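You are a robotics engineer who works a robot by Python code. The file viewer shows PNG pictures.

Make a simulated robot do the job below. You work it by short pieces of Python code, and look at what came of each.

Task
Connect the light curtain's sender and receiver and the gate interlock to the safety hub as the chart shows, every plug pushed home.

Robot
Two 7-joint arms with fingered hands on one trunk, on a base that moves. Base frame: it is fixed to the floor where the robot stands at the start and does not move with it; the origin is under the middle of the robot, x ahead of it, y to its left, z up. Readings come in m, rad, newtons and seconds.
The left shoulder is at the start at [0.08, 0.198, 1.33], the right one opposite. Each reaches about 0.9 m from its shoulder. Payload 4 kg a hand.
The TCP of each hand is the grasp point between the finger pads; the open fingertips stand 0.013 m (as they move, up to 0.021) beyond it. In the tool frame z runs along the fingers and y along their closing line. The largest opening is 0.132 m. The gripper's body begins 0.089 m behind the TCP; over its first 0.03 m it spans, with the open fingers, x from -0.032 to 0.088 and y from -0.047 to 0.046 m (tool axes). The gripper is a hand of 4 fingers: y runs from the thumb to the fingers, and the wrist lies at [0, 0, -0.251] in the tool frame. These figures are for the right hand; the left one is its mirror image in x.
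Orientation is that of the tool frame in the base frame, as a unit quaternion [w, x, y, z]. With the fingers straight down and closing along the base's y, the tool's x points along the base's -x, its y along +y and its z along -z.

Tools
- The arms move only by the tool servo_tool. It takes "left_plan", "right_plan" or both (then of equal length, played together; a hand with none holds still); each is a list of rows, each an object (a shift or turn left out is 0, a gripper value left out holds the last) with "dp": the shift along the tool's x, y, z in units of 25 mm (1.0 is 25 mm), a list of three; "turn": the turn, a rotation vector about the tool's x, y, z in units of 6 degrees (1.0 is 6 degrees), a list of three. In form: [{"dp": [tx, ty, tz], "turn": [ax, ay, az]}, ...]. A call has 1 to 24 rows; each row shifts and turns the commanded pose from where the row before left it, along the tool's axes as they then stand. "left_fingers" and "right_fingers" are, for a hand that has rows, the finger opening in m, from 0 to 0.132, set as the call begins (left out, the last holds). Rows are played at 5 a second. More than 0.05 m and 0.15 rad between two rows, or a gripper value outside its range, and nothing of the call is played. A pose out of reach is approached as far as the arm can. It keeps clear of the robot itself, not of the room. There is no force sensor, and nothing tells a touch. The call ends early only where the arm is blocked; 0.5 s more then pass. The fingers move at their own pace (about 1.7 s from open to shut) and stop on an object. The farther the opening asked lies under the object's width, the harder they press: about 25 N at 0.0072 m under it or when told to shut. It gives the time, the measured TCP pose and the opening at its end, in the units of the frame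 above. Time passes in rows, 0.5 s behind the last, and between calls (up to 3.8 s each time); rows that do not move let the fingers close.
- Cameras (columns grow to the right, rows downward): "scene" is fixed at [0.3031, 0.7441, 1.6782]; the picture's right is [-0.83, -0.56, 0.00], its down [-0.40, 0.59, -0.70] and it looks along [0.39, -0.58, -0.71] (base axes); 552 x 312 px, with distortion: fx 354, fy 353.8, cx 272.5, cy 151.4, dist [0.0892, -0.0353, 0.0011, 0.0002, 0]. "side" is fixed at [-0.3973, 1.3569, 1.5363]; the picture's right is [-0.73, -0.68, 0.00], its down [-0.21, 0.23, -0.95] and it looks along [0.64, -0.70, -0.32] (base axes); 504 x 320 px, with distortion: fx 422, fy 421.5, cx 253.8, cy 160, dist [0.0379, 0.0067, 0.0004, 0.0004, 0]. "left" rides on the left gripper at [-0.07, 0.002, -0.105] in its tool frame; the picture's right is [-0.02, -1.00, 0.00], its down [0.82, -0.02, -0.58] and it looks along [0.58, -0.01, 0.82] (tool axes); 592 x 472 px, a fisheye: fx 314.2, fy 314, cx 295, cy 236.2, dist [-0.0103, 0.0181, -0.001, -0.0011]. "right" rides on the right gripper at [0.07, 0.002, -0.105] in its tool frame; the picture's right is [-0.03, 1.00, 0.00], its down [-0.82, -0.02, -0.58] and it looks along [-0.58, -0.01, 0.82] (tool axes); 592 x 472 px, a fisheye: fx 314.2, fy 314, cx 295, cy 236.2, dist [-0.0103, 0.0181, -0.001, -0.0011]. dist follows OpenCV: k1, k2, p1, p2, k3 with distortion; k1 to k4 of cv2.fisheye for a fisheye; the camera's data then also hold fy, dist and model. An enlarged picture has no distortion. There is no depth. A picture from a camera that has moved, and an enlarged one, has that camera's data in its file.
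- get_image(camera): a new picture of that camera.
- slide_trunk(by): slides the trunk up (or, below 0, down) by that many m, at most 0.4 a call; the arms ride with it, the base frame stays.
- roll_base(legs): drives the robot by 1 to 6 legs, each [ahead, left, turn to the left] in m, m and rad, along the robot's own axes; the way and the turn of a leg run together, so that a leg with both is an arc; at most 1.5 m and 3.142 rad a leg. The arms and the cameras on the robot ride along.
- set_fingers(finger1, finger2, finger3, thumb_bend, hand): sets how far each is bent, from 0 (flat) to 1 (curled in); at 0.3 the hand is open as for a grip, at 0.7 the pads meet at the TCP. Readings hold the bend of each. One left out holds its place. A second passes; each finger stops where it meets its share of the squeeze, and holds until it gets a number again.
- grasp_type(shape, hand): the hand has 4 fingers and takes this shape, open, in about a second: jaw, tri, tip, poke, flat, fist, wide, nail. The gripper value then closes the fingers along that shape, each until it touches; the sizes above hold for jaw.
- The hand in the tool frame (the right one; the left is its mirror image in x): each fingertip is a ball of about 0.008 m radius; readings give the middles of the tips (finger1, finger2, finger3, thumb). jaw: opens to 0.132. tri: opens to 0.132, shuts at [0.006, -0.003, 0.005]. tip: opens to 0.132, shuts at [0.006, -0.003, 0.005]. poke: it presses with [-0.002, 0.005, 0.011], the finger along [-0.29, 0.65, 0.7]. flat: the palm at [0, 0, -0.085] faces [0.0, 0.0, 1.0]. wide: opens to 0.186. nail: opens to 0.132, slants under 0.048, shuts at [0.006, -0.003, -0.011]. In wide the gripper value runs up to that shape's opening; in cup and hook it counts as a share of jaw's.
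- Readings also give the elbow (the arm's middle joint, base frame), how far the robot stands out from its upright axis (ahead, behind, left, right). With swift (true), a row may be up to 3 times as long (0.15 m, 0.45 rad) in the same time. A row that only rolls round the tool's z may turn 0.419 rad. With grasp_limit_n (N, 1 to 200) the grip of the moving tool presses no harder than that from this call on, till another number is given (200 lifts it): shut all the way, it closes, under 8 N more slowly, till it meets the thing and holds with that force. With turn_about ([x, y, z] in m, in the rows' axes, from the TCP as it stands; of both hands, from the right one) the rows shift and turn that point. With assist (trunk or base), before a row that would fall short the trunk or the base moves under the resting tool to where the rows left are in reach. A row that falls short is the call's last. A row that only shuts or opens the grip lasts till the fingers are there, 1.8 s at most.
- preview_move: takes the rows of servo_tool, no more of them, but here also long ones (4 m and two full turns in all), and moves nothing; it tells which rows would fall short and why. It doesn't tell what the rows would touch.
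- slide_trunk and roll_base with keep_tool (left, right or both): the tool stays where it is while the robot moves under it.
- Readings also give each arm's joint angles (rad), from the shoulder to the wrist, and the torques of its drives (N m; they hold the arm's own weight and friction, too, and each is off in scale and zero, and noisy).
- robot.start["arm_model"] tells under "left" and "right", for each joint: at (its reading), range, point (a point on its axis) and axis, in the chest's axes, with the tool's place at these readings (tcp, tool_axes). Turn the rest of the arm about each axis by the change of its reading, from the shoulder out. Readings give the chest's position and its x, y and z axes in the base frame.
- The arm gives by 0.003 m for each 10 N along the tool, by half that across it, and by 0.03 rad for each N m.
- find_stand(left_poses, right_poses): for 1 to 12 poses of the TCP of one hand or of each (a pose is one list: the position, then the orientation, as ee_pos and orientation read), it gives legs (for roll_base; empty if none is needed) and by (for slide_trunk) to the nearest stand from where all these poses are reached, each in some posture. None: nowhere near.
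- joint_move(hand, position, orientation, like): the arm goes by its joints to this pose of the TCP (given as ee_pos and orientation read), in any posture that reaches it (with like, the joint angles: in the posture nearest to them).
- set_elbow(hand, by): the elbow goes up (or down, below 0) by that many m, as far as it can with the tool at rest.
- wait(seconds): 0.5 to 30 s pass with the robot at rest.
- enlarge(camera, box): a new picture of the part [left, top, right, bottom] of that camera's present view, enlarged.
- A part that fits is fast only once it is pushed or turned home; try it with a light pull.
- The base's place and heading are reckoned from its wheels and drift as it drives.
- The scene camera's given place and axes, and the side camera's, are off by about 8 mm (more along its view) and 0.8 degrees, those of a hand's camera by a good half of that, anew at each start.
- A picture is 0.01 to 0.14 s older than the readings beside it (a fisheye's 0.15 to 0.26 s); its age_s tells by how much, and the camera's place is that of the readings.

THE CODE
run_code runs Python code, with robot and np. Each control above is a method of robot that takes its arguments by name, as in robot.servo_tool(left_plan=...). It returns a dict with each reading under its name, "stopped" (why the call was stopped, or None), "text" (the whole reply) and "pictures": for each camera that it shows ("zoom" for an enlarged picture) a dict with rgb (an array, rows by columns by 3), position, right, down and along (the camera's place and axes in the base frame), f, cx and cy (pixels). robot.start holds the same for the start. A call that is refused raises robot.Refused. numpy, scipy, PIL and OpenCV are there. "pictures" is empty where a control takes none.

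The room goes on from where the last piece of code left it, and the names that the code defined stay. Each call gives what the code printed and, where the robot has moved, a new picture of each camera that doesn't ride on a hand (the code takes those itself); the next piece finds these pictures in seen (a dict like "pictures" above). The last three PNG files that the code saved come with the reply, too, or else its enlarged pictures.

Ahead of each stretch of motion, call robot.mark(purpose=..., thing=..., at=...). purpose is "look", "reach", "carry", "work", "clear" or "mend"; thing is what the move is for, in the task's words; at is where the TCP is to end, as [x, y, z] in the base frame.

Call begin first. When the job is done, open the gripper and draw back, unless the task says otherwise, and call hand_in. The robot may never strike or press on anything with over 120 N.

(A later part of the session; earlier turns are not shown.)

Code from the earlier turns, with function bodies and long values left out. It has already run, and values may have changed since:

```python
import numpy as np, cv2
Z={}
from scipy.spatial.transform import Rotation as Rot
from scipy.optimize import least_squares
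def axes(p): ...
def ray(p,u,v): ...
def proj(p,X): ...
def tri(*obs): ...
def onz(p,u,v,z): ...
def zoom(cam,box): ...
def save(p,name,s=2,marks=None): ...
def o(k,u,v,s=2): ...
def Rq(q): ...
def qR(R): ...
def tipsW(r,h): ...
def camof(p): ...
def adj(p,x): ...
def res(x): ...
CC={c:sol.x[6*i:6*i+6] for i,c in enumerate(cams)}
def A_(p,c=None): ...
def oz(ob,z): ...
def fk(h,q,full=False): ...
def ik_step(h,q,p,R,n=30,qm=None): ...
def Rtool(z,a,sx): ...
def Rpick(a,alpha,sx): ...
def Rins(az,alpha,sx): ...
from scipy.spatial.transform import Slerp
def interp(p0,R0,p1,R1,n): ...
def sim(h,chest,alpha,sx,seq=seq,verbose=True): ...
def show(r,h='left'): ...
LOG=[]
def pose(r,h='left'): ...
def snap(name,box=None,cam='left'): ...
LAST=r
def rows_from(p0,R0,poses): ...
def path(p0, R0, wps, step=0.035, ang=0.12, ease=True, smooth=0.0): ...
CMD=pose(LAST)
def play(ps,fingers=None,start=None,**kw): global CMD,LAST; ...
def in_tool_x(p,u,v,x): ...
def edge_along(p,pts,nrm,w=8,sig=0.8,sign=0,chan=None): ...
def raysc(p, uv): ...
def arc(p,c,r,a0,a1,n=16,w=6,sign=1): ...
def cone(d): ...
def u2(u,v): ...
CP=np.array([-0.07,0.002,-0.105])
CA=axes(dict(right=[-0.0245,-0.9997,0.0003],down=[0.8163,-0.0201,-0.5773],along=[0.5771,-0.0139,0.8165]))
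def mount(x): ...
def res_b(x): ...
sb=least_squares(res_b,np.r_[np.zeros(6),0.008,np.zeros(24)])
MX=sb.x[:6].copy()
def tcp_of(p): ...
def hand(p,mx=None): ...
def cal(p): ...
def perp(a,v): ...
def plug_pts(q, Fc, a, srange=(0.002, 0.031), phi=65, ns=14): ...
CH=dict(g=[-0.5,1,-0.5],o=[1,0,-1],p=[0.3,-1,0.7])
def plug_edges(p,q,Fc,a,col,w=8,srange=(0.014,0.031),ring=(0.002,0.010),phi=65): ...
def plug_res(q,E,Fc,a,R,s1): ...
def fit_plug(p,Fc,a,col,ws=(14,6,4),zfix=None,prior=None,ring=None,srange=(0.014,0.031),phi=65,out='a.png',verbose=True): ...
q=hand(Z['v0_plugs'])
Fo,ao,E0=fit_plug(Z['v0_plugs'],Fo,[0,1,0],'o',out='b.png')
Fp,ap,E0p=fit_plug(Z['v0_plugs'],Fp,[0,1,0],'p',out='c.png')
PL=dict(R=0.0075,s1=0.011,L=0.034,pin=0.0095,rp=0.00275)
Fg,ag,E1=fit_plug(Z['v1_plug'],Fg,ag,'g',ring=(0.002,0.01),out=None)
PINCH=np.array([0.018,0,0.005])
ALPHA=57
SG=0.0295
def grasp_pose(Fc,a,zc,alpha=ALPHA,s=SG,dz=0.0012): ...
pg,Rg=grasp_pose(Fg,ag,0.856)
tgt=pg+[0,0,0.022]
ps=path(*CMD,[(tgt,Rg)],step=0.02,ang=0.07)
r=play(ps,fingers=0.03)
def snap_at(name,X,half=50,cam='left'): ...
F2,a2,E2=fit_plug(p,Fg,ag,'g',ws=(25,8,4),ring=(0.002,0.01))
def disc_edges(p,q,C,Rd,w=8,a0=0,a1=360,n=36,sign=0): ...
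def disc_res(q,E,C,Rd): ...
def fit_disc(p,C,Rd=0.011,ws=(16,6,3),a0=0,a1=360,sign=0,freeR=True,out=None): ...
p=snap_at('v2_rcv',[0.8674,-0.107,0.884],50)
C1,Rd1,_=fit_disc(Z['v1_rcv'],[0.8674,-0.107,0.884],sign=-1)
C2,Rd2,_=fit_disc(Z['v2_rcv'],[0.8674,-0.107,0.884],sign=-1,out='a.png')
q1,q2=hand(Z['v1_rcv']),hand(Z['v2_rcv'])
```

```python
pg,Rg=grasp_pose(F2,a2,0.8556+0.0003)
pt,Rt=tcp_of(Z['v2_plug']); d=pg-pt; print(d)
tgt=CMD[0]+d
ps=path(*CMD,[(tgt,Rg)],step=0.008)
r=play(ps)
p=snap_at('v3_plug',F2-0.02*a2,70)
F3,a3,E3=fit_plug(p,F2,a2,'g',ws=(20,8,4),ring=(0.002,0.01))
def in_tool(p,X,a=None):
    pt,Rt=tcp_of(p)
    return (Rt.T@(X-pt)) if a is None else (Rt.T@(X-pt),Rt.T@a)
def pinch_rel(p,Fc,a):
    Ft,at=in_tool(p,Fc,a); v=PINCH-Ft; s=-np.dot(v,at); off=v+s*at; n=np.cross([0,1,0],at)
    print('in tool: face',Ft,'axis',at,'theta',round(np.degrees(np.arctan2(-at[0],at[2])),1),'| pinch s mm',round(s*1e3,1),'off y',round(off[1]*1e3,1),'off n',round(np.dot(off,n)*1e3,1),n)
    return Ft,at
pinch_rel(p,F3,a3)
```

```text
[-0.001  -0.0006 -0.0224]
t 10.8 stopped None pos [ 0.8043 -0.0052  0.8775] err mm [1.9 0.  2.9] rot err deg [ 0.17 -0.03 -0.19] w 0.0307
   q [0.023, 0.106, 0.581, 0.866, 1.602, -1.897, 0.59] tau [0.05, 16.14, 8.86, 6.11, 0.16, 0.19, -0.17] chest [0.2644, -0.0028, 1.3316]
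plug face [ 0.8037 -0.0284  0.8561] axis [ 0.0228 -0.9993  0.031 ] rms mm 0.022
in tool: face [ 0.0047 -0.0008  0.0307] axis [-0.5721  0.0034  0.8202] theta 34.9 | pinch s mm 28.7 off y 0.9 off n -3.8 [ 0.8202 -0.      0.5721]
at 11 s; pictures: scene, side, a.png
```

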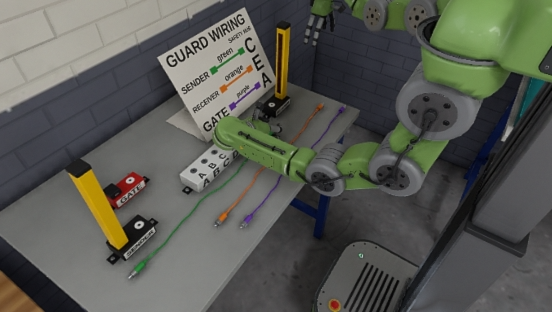

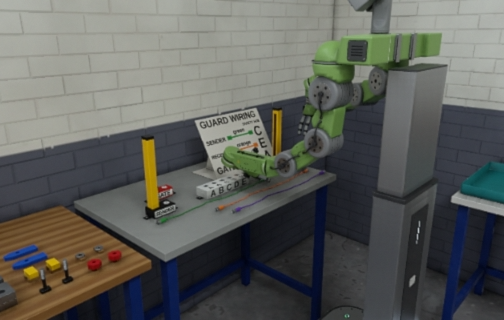

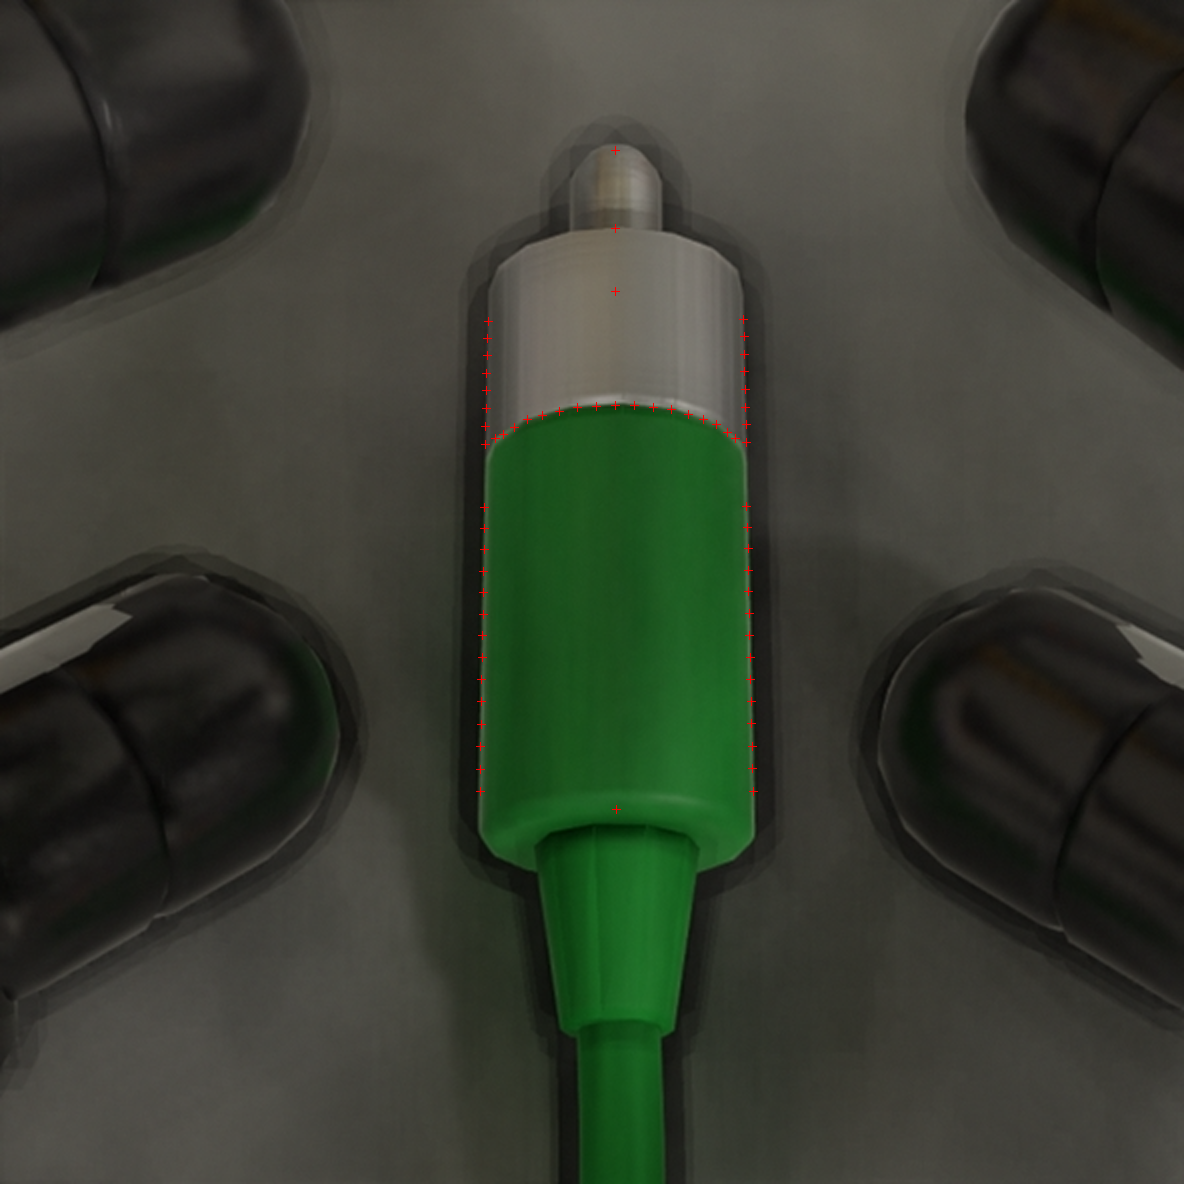

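```python
p=snap('v3_side',[205,135,289,200],'side'); save(p,'a.png')
p=snap('v3_scene',[200,95,300,175],'scene'); save(p,'b.png')
p=snap('v3_full'); save(p,'c.png')
print(tcp_of(p)[0],pose(LAST)[0],LAST['left_fingertips'])
p=snap_at('v3_rcv',[0.8674,-0.107,0.884],50)
C3,Rd3,_=fit_disc(Z['v3_rcv'],[0.8674,-0.107,0.884],sign=-1)
```

```text
[ 0.804  -0.0052  0.8768] [ 0.8043 -0.0052  0.8775] [[-0.0184, 0.0224, 0.0054], [0.0185, 0.0218, 0.0054], [0.0186, -0.023, 0.0048], [-0.0179, -0.0226, 0.005]]
disc [ 0.8668 -0.1062  0.884 ] R mm 11.261 rms mm 0.06
at 11 s; pictures: a.png, b.png, c.png
```

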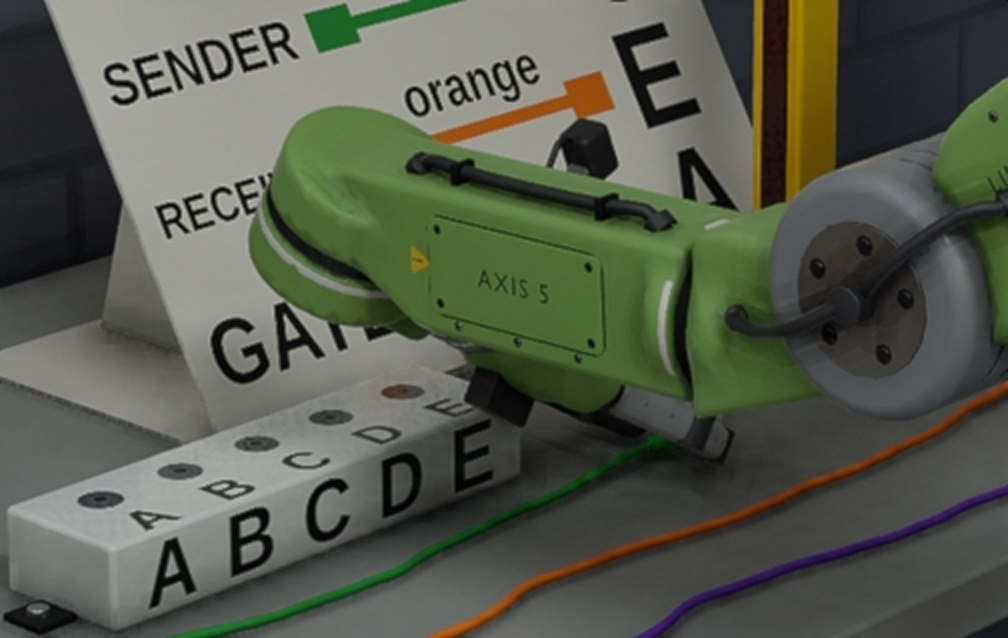

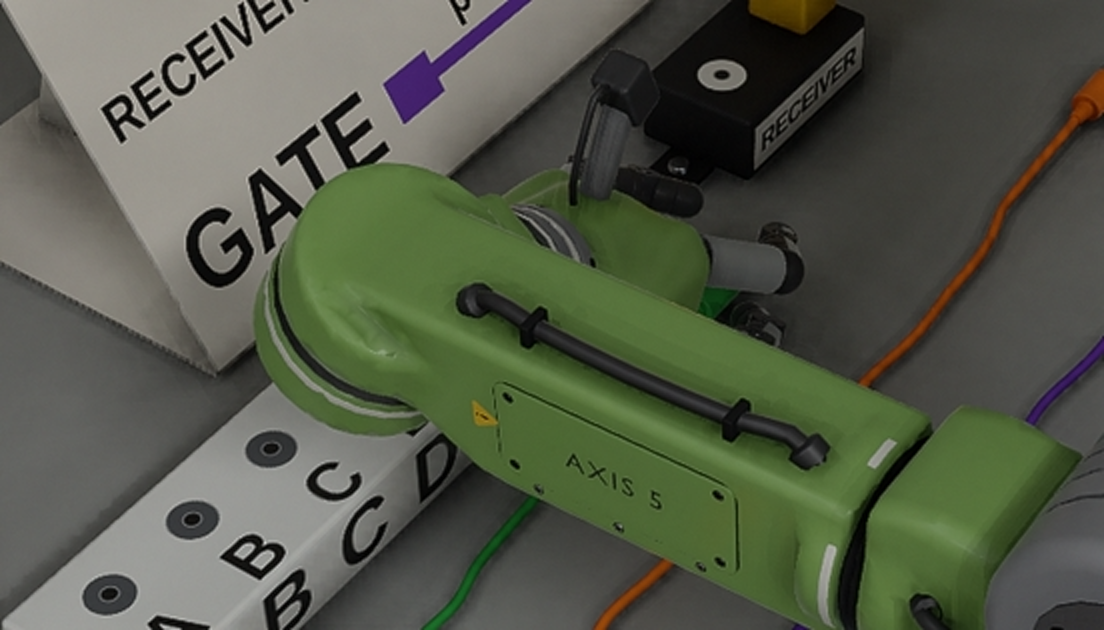

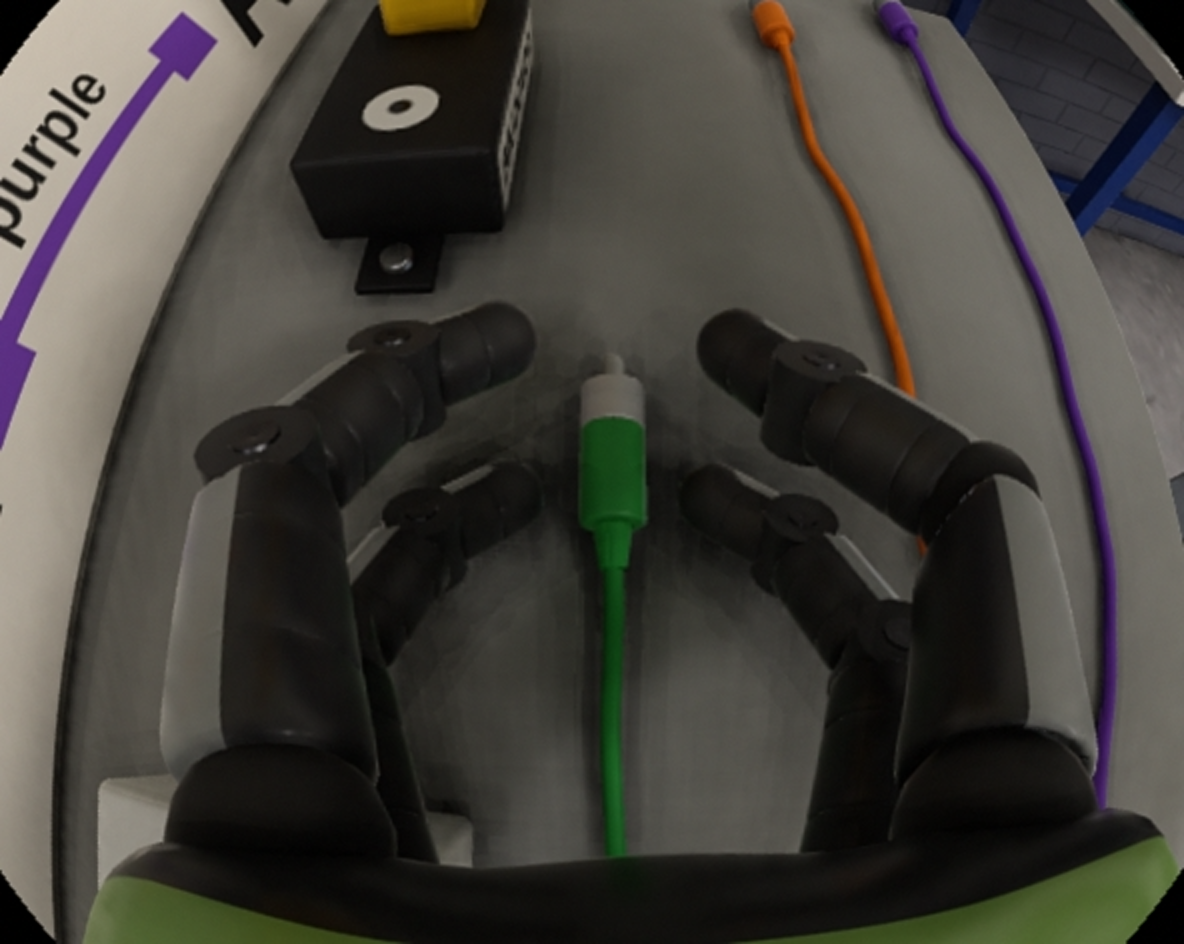

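```python
def tau_fit(r0,r1):
    q=np.array(r1['left_joint angles']); pe,Re,pts,axs=fk('left',q,True); ch=np.array(r1['chest position'])
    dt=np.array(r1['left_joint torques'])-np.array(r0['left_joint torques']); return dt,pts+ch,axs
dt,pts,axs=tau_fit(LOG[-2][1],LOG[-1][1]); print(dt)
for nm,X in (('tip',[0.804,-0.001,0.851]),('hub',[0.84,0.072,0.889])):
    print(nm,np.round([-np.dot(np.cross(np.array(X)-pts[i],[0,0,3.5]),axs[i]) for i in range(7)],2))
r=robot.set_fingers(finger2=0.72,finger3=0.72,hand='left'); LAST=r; show(r)
p=snap_at('v4_plug',F3-0.02*a3,70)
F4,a4,E4=fit_plug(p,F3,a3,'g',ws=(20,8,4),ring=(0.002,0.01),srange=(0.013,0.022))
pinch_rel(p,F4,a4)
```

```text
[-0.51 -1.2  -1.82 -1.13 -0.57 -0.31 -0.09]
tip [-0.   -1.6  -1.54 -1.07 -0.72 -0.35  0.  ]
hub [-0.   -1.74 -1.67 -1.2  -0.47 -0.23  0.11]
t 12.1 stopped None
  ee_pos [0.8071, -0.0046, 0.8777]
  orientation [0.342, 0.616, 0.627, -0.333]
  width 0.0313
  bend [0.61, 0.71, 0.63, 0.6]
  fingertips [[-0.0184, 0.0224, 0.0054], [0.0184, 0.0066, 0.0035], [0.0177, -0.0194, 0.0059], [-0.0179, -0.0226, 0.005]]
  joint angles [0.024, 0.108, 0.581, 0.866, 1.604, -1.897, 0.59]
  joint torques [0.14, 12.79, 8.27, 5.29, -0.18, -0.4, -0.16]
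  base [0.2583, -0.002, -0.005] chest [0.2648, -0.0028, 1.3315]
plug face [ 0.8066 -0.0199  0.8724] axis [ 0.2535 -0.9637  0.0837] rms mm 0.209
in tool: face [-0.0035  0.002   0.0155] axis [-0.596   0.2339  0.7682] theta 37.8 | pinch s mm 21.4 off y 3.0 off n 10.3 [ 0.7682 -0.      0.596 ]
at 12 s; pictures: scene, side, a.png
```

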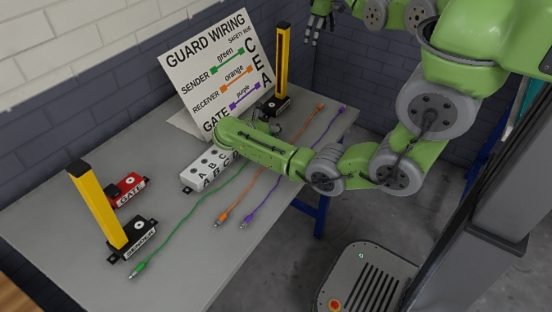

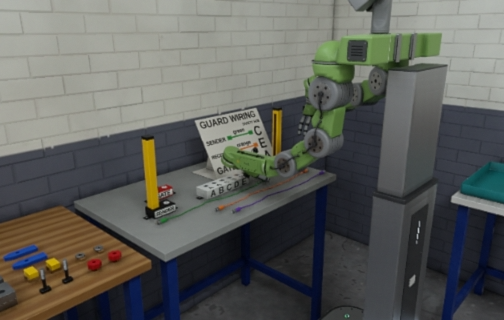

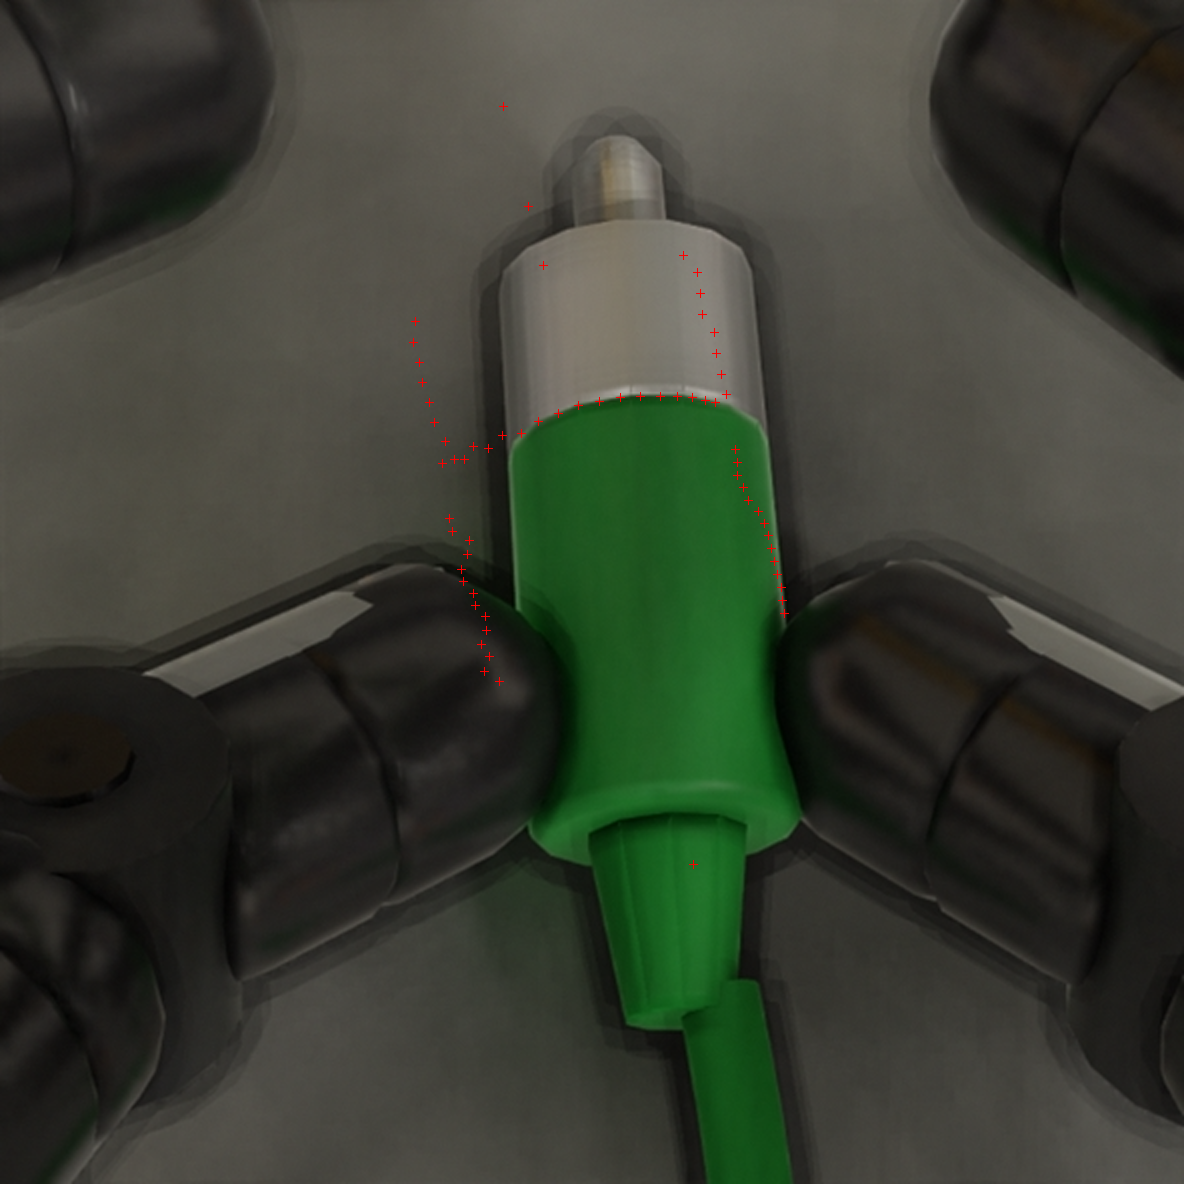

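```python
robot.mark(purpose='carry',thing='green lead, right plug',at=[0.85,0.193,0.91])
ps=path(*CMD,[(CMD[0]+[0,0,0.032],CMD[1])],step=0.009)
r=play(ps); print(r['left_bend'],r['left_fingertips'])
def tool2w(p,X): pt,Rt=tcp_of(p); return pt+Rt@np.array(X)
BOXP=[304-75,236-65,304+75,236+85]
p=snap('v5_plug',[235,160,385,310]); save(p,'a.png')
p=snap('v5_full'); save(p,'b.png')
```

```text
t 13.4 stopped None pos [ 0.8037 -0.0041  0.9068] err mm [1.3 1.1 0.2] rot err deg [ 0.14 -0.14 -0.04] w 0.0313
   q [0.024, 0.059, 0.667, 0.913, 1.635, -1.962, 0.695] tau [0.23, 17.92, 10.3, 6.82, 0.92, 0.41, -0.15] chest [0.265, -0.0029, 1.3315]
[0.61, 0.73, 0.6, 0.6] [[-0.0184, 0.0224, 0.0054], [0.0182, 0.0021, 0.002], [0.018, -0.0232, 0.0073], [-0.0179, -0.0226, 0.005]]
at 14 s; pictures: scene, side, a.png, b.png
```

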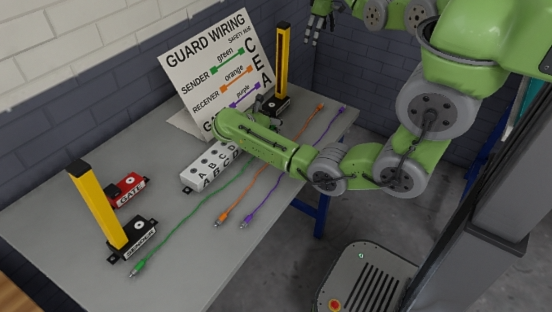

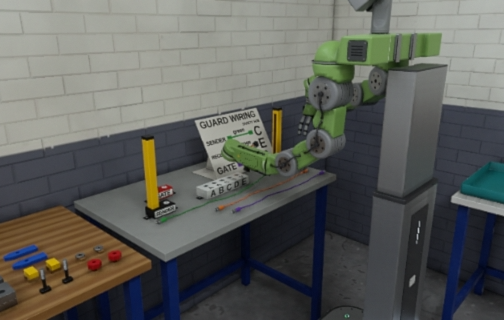

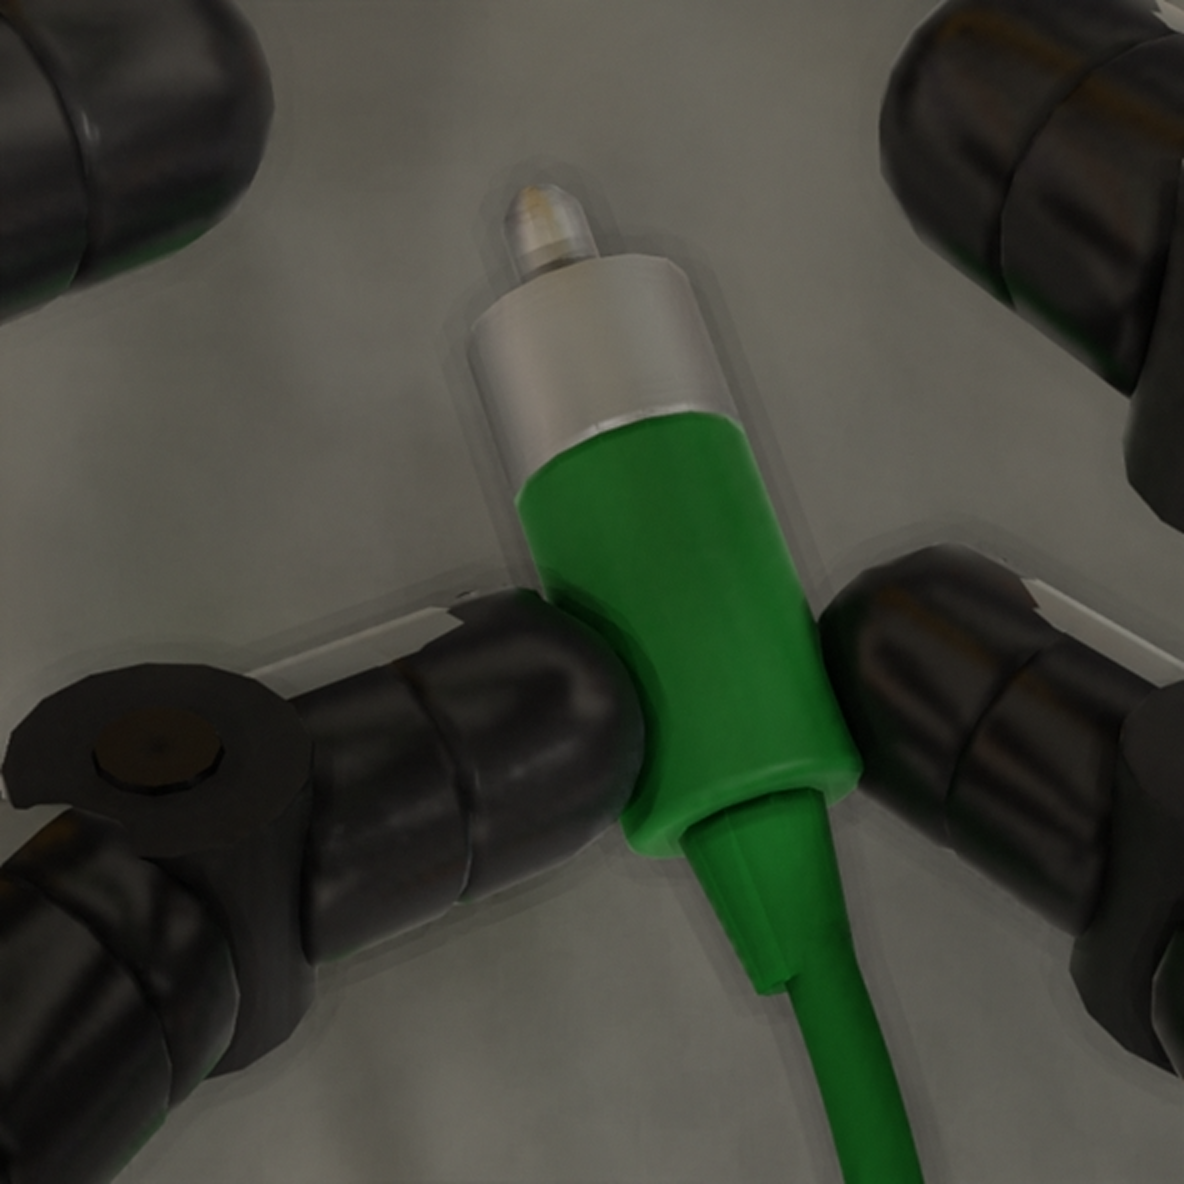

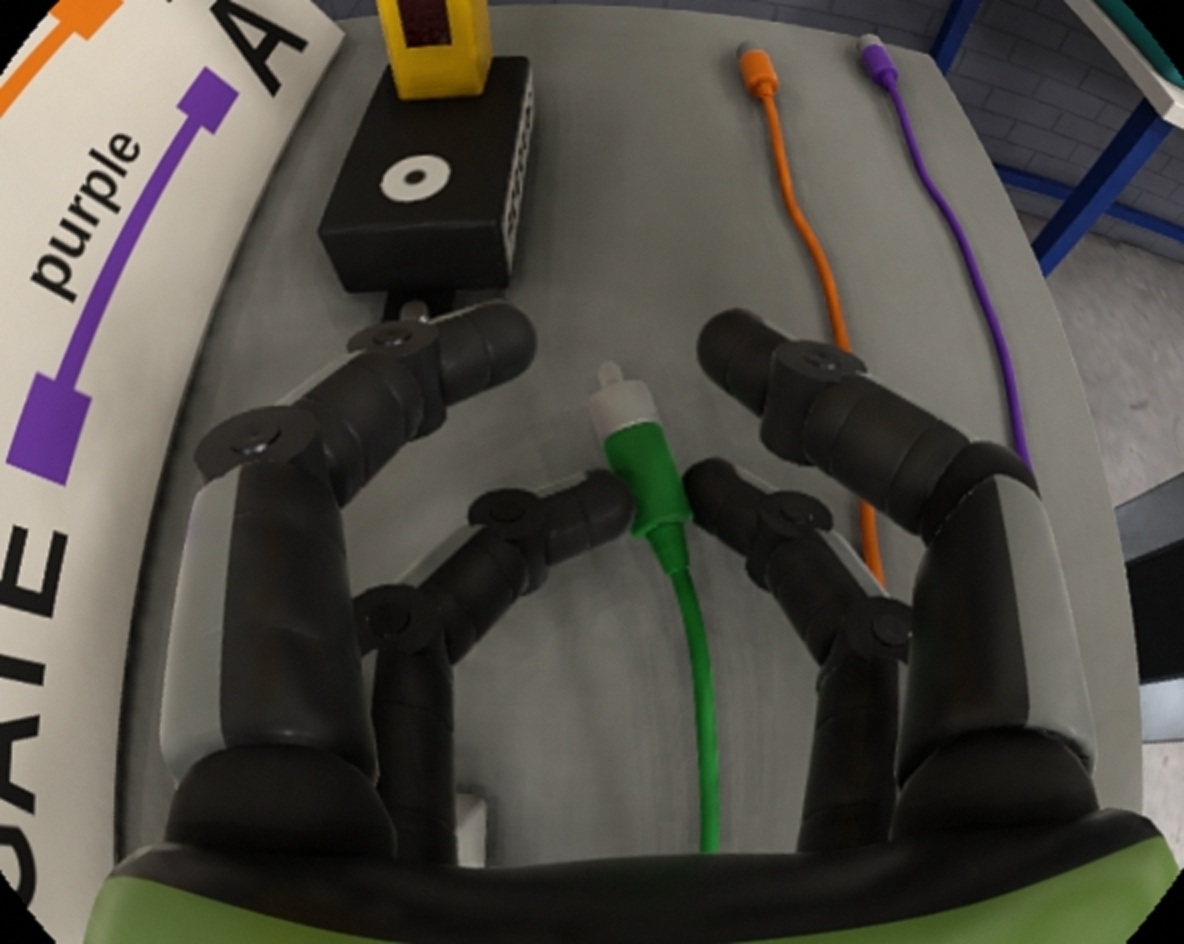

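```python
robot.mark(purpose='mend',thing='green lead, right plug',at=[0.804,-0.005,0.879])
tgt=CMD[0]+[0,0,-0.0285]
ps=path(*CMD,[(tgt,CMD[1])],step=0.01)
r=play(ps); print(r['left_bend'],r['left_fingertips'])
r=play([CMD]*3,fingers=0.008); print(r['left_bend'],r['left_fingertips'])
p=snap('v6_plug',[235,160,385,310]); save(p,'a.png')
p=snap('v6_full'); save(p,'b.png')
```

```text
t 14.9 stopped None pos [ 0.8038 -0.0044  0.8792] err mm [1.4 0.8 1.1] rot err deg [ 0.07 -0.14 -0.22] w 0.0313
   q [0.024, 0.098, 0.595, 0.867, 1.606, -1.902, 0.599] tau [0.06, 17.73, 10.7, 7.15, 0.79, 0.52, -0.09] chest [0.2651, -0.0028, 1.3315]
[0.61, 0.73, 0.6, 0.6] [[-0.0184, 0.0224, 0.0054], [0.0182, 0.0021, 0.002], [0.018, -0.0232, 0.0073], [-0.0179, -0.0226, 0.005]]
t 20.5 stopped None pos [ 0.8035 -0.0047  0.8793] err mm [1.1 0.5 1.2] rot err deg [ 0.14 -0.07 -0.26] w 0.0161
   q [0.024, 0.096, 0.597, 0.869, 1.604, -1.902, 0.599] tau [0.28, 18.2, 10.19, 7.28, 0.82, 0.42, -0.12] chest [0.2649, -0.0029, 1.3315]
[0.74, 0.7, 0.66, 0.66] [[-0.0181, 0.0019, -0.0013], [0.0179, 0.0081, 0.0041], [0.0178, -0.0159, 0.0051], [-0.0177, -0.0077, 0.0001]]
at 21 s; pictures: scene, side, a.png, b.png
```

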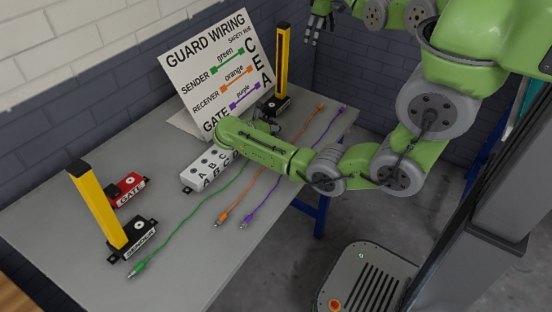

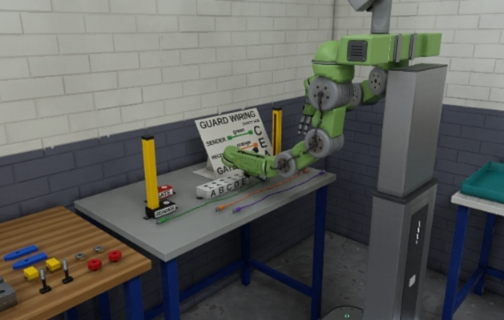

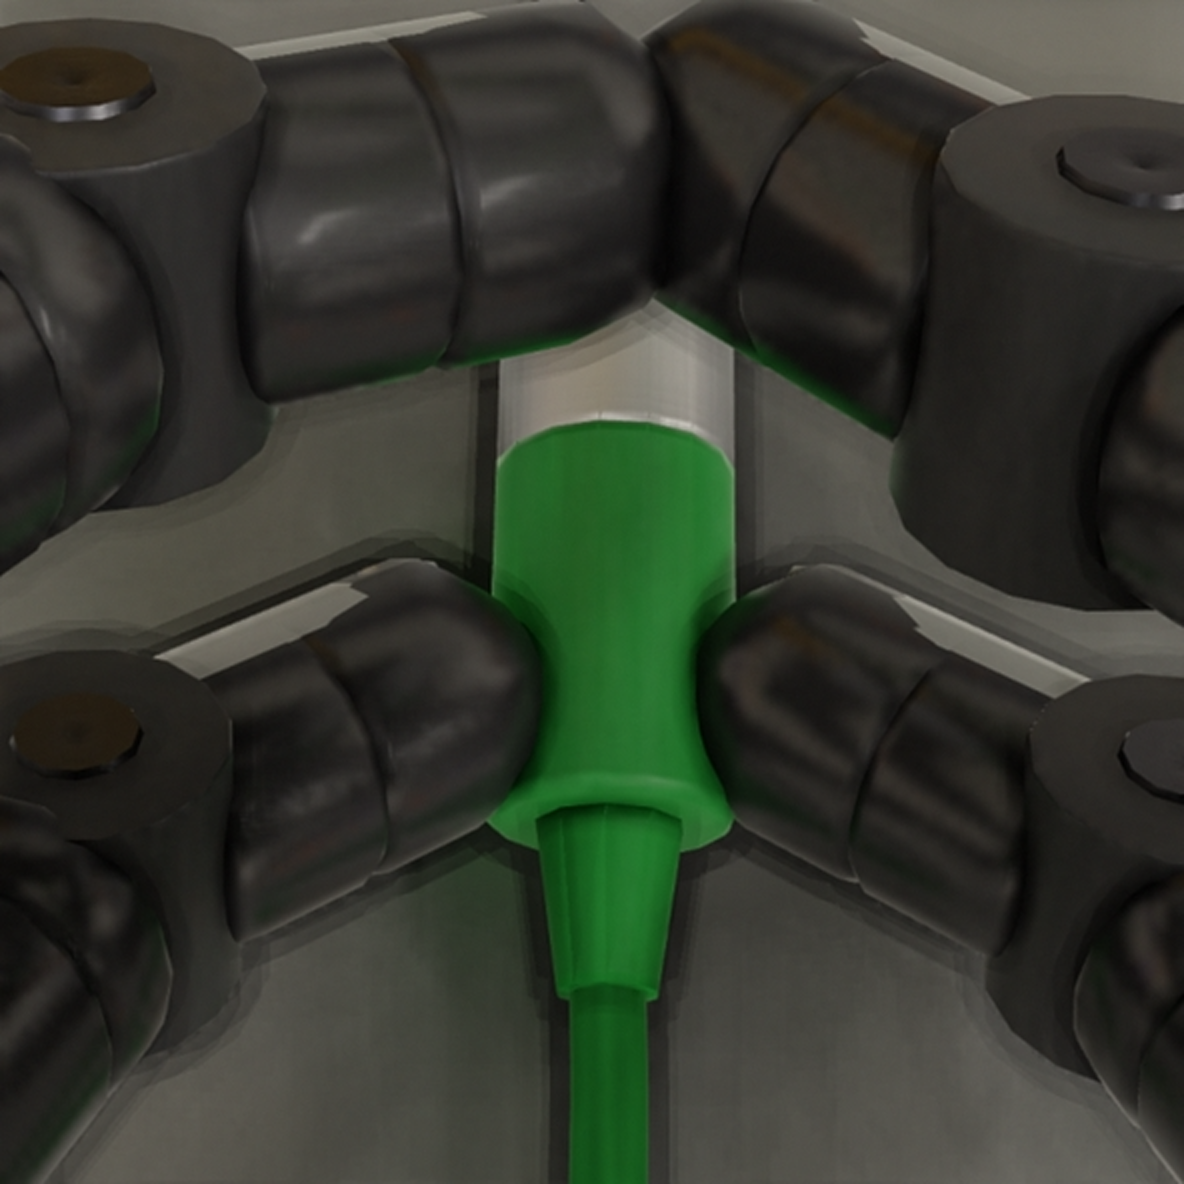

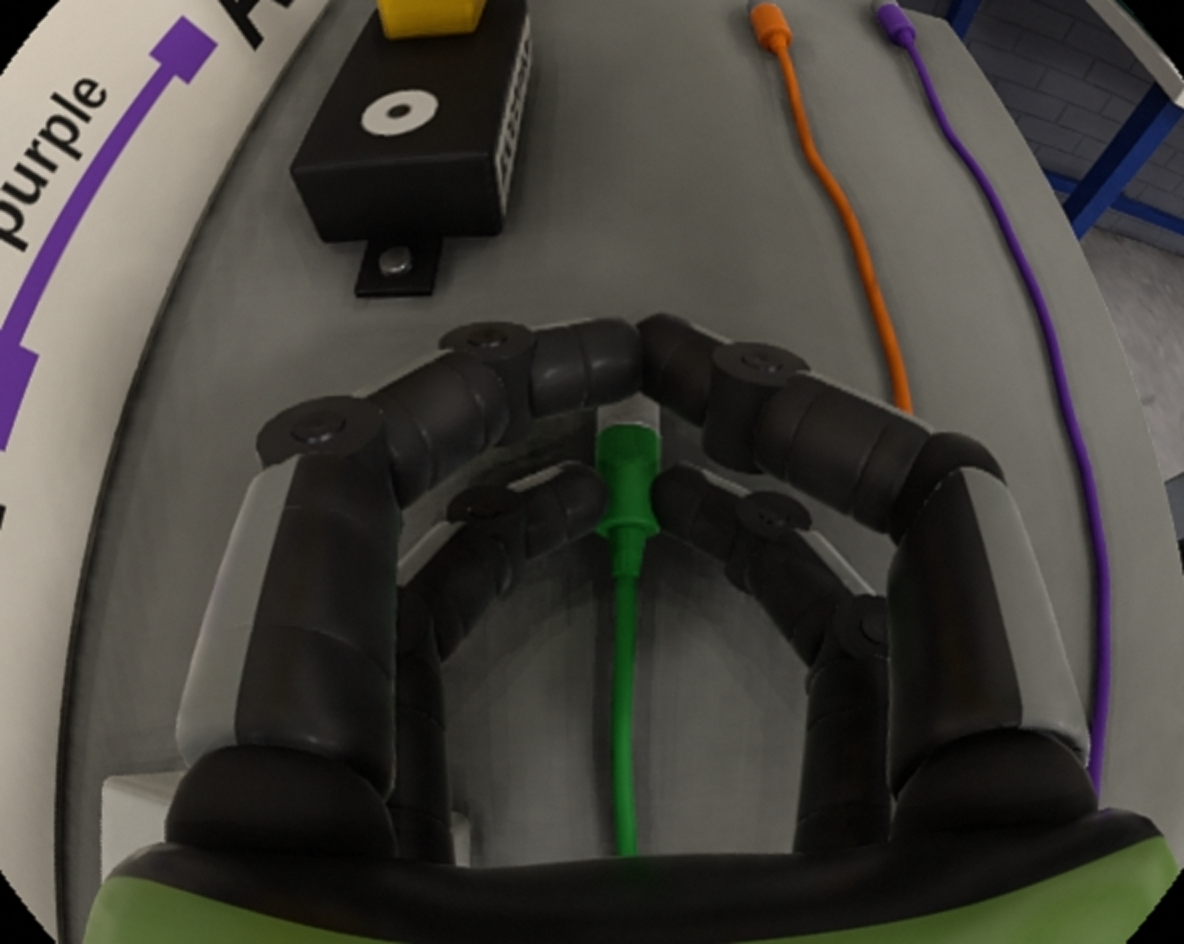

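```python
r=robot.set_fingers(finger1=0.62,thumb_bend=0.62,hand='left'); LAST=r; show(r)
p=snap('v7_plug',[235,160,385,310]); save(p,'a.png')
```

```text
t 24.1 stopped None
  ee_pos [0.8035, -0.0047, 0.8793]
  orientation [0.34, 0.616, 0.627, -0.333]
  width 0.0261
  bend [0.63, 0.7, 0.66, 0.62]
  fingertips [[-0.0179, 0.0202, 0.0047], [0.0179, 0.0081, 0.0041], [0.0178, -0.0159, 0.0051], [-0.0179, -0.021, 0.0053]]
  joint angles [0.024, 0.096, 0.597, 0.869, 1.604, -1.902, 0.599]
  joint torques [0.48, 17.76, 10.33, 6.71, 0.8, 0.45, -0.09]
  base [0.2582, -0.0019, -0.005] chest [0.2649, -0.0029, 1.3315]
at 24 s; pictures: scene, side, a.png
```

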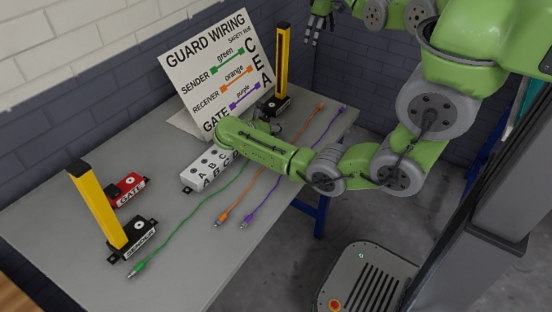

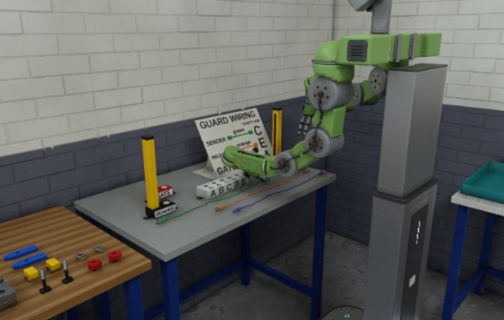

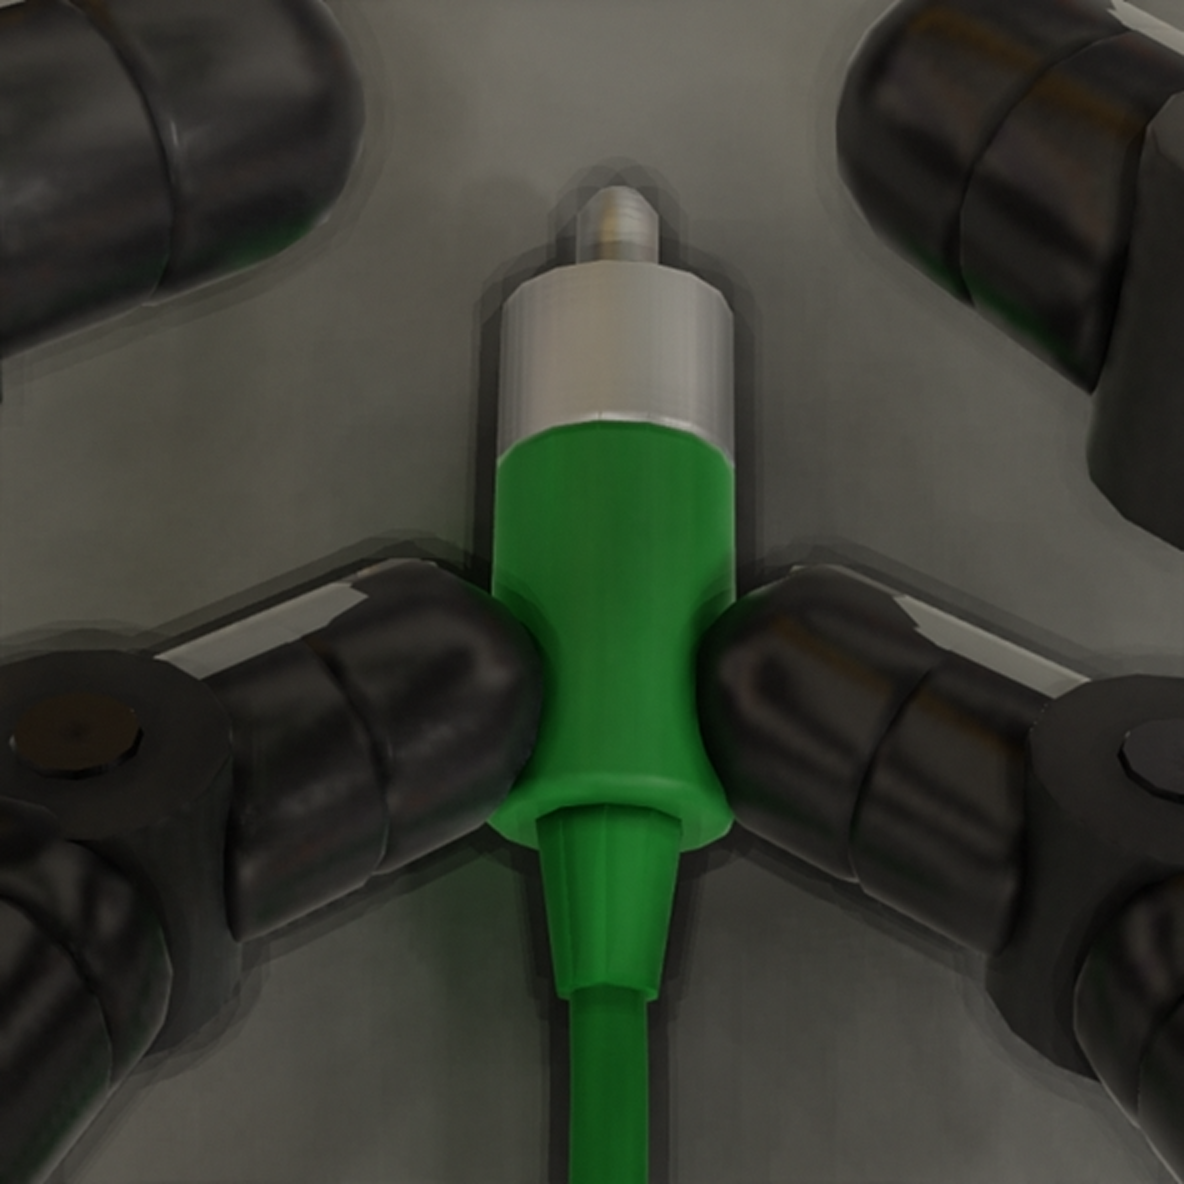

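```python
def tool_guess(p,Ft,at): 
    pt,Rt=tcp_of(p); return pt+Rt@Ft,Rt@at
Ft=np.array([0.0047,-0.004,0.0307]); at=np.array([-0.55,0,0.83]); at/=np.linalg.norm(at)
Fw,aw=tool_guess(Z['v7_plug'],Ft,at)
Fw,aw,_=fit_plug(Z['v7_plug'],Fw,aw,'g',ws=(25,10,4),ring=(0.002,0.01),srange=(0.0125,0.02))
Ft,at=pinch_rel(Z['v7_plug'],Fw,aw)
Rc=Rins(45,ALPHA,-1)
def by_pinch(pp,R): return (np.array(pp)-R@PINCH,R)
def slerp(R0,R1,t): return Slerp([0,1],Rot.from_matrix([R0,R1]))(t).as_matrix()
R0=CMD[1]
wps=[by_pinch([0.80,-0.002,0.90],slerp(R0,Rc,0.04)),by_pinch([0.795,-0.002,0.965],slerp(R0,Rc,0.3)),by_pinch([0.795,0.005,1.02],slerp(R0,Rc,0.62))]
ps=path(*CMD,wps,step=0.025,ang=0.11); print(len(ps))
pv=robot.preview_move(left_plan=rows_from(*CMD,ps+path(*ps[-1],[by_pinch([0.876,0.193,0.96],Rc)],step=0.06,ang=0.3))); print(pv['text'])
```

```text
plug face [ 0.8002 -0.0284  0.8554] axis [-0.0037 -0.9999 -0.0137] rms mm 0.086
in tool: face [ 0.0076 -0.0049  0.0316] axis [-0.5361 -0.0235  0.8439] theta 32.4 | pinch s mm 28.1 off y 4.3 off n -5.5 [ 0.8439 -0.      0.5361]
13
every row is in reach
left fingertips at the last pose, as now bent (base frame): [[0.869, 0.157, 0.942], [0.882, 0.186, 0.963], [0.865, 0.204, 0.962], [0.84, 0.186, 0.942]]
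at 24 s; pictures: scene, side, a.png
```

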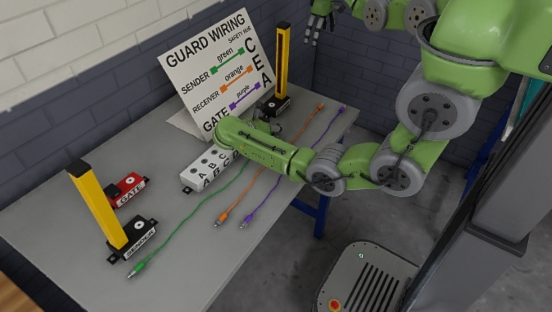

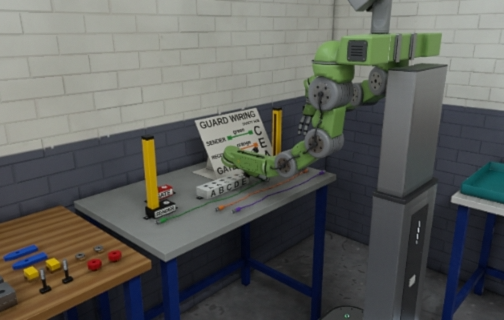

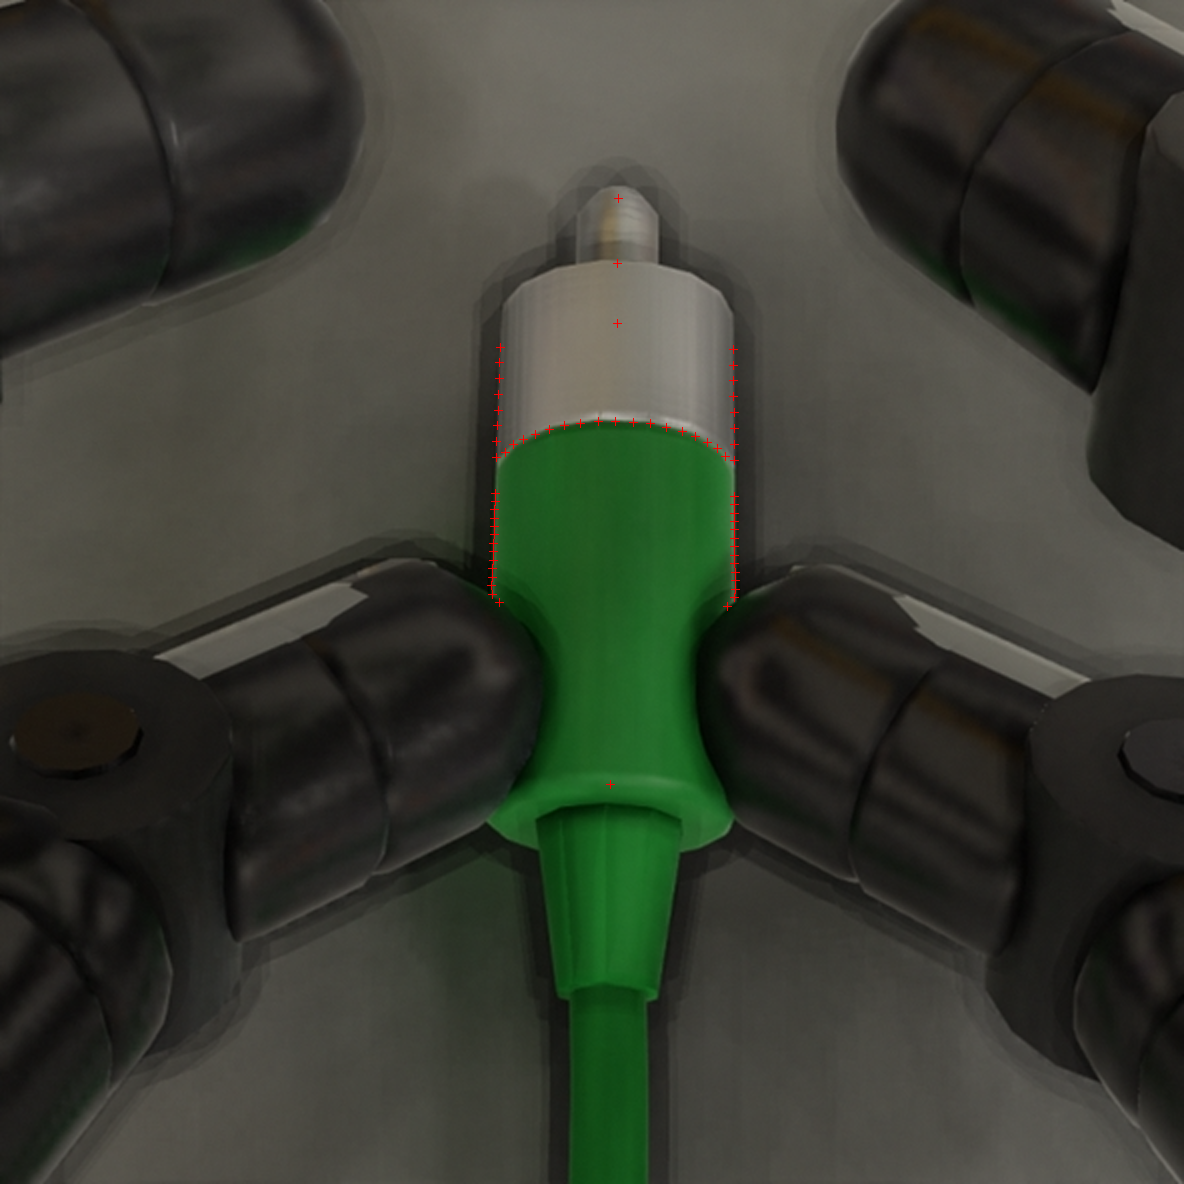

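```python
robot.mark(purpose='carry',thing='green lead, right plug',at=[0.87,0.18,0.91])
r=play(ps); print(r['left_bend'],r['left_fingertips'])
p=snap('v8_plug',[235,160,385,310]); save(p,'a.png')
p=snap('v8_sc',[110,80,330,290],'scene'); save(p,'b.png')
p=snap('v8_si',[140,110,320,230],'side'); save(p,'c.png')
```

```text
t 27.2 stopped None pos [ 0.7874 -0.0108  1.0255] err mm [ 1.6 -0.4  0.3] rot err deg [0.07 0.03 0.29] w 0.0263
   q [-0.421, 0.026, 1.196, 0.927, 1.122, -2.637, 1.044] tau [0.09, 18.57, 11.29, 6.41, 0.03, 0.01, -0.09] chest [0.2634, -0.0031, 1.3322]
[0.62, 0.71, 0.66, 0.62] [[-0.0179, 0.0202, 0.0047], [0.0182, 0.0068, 0.0035], [0.0178, -0.0159, 0.0051], [-0.0179, -0.021, 0.0053]]
at 27 s; pictures: scene, side, a.png, b.png, c.png
```

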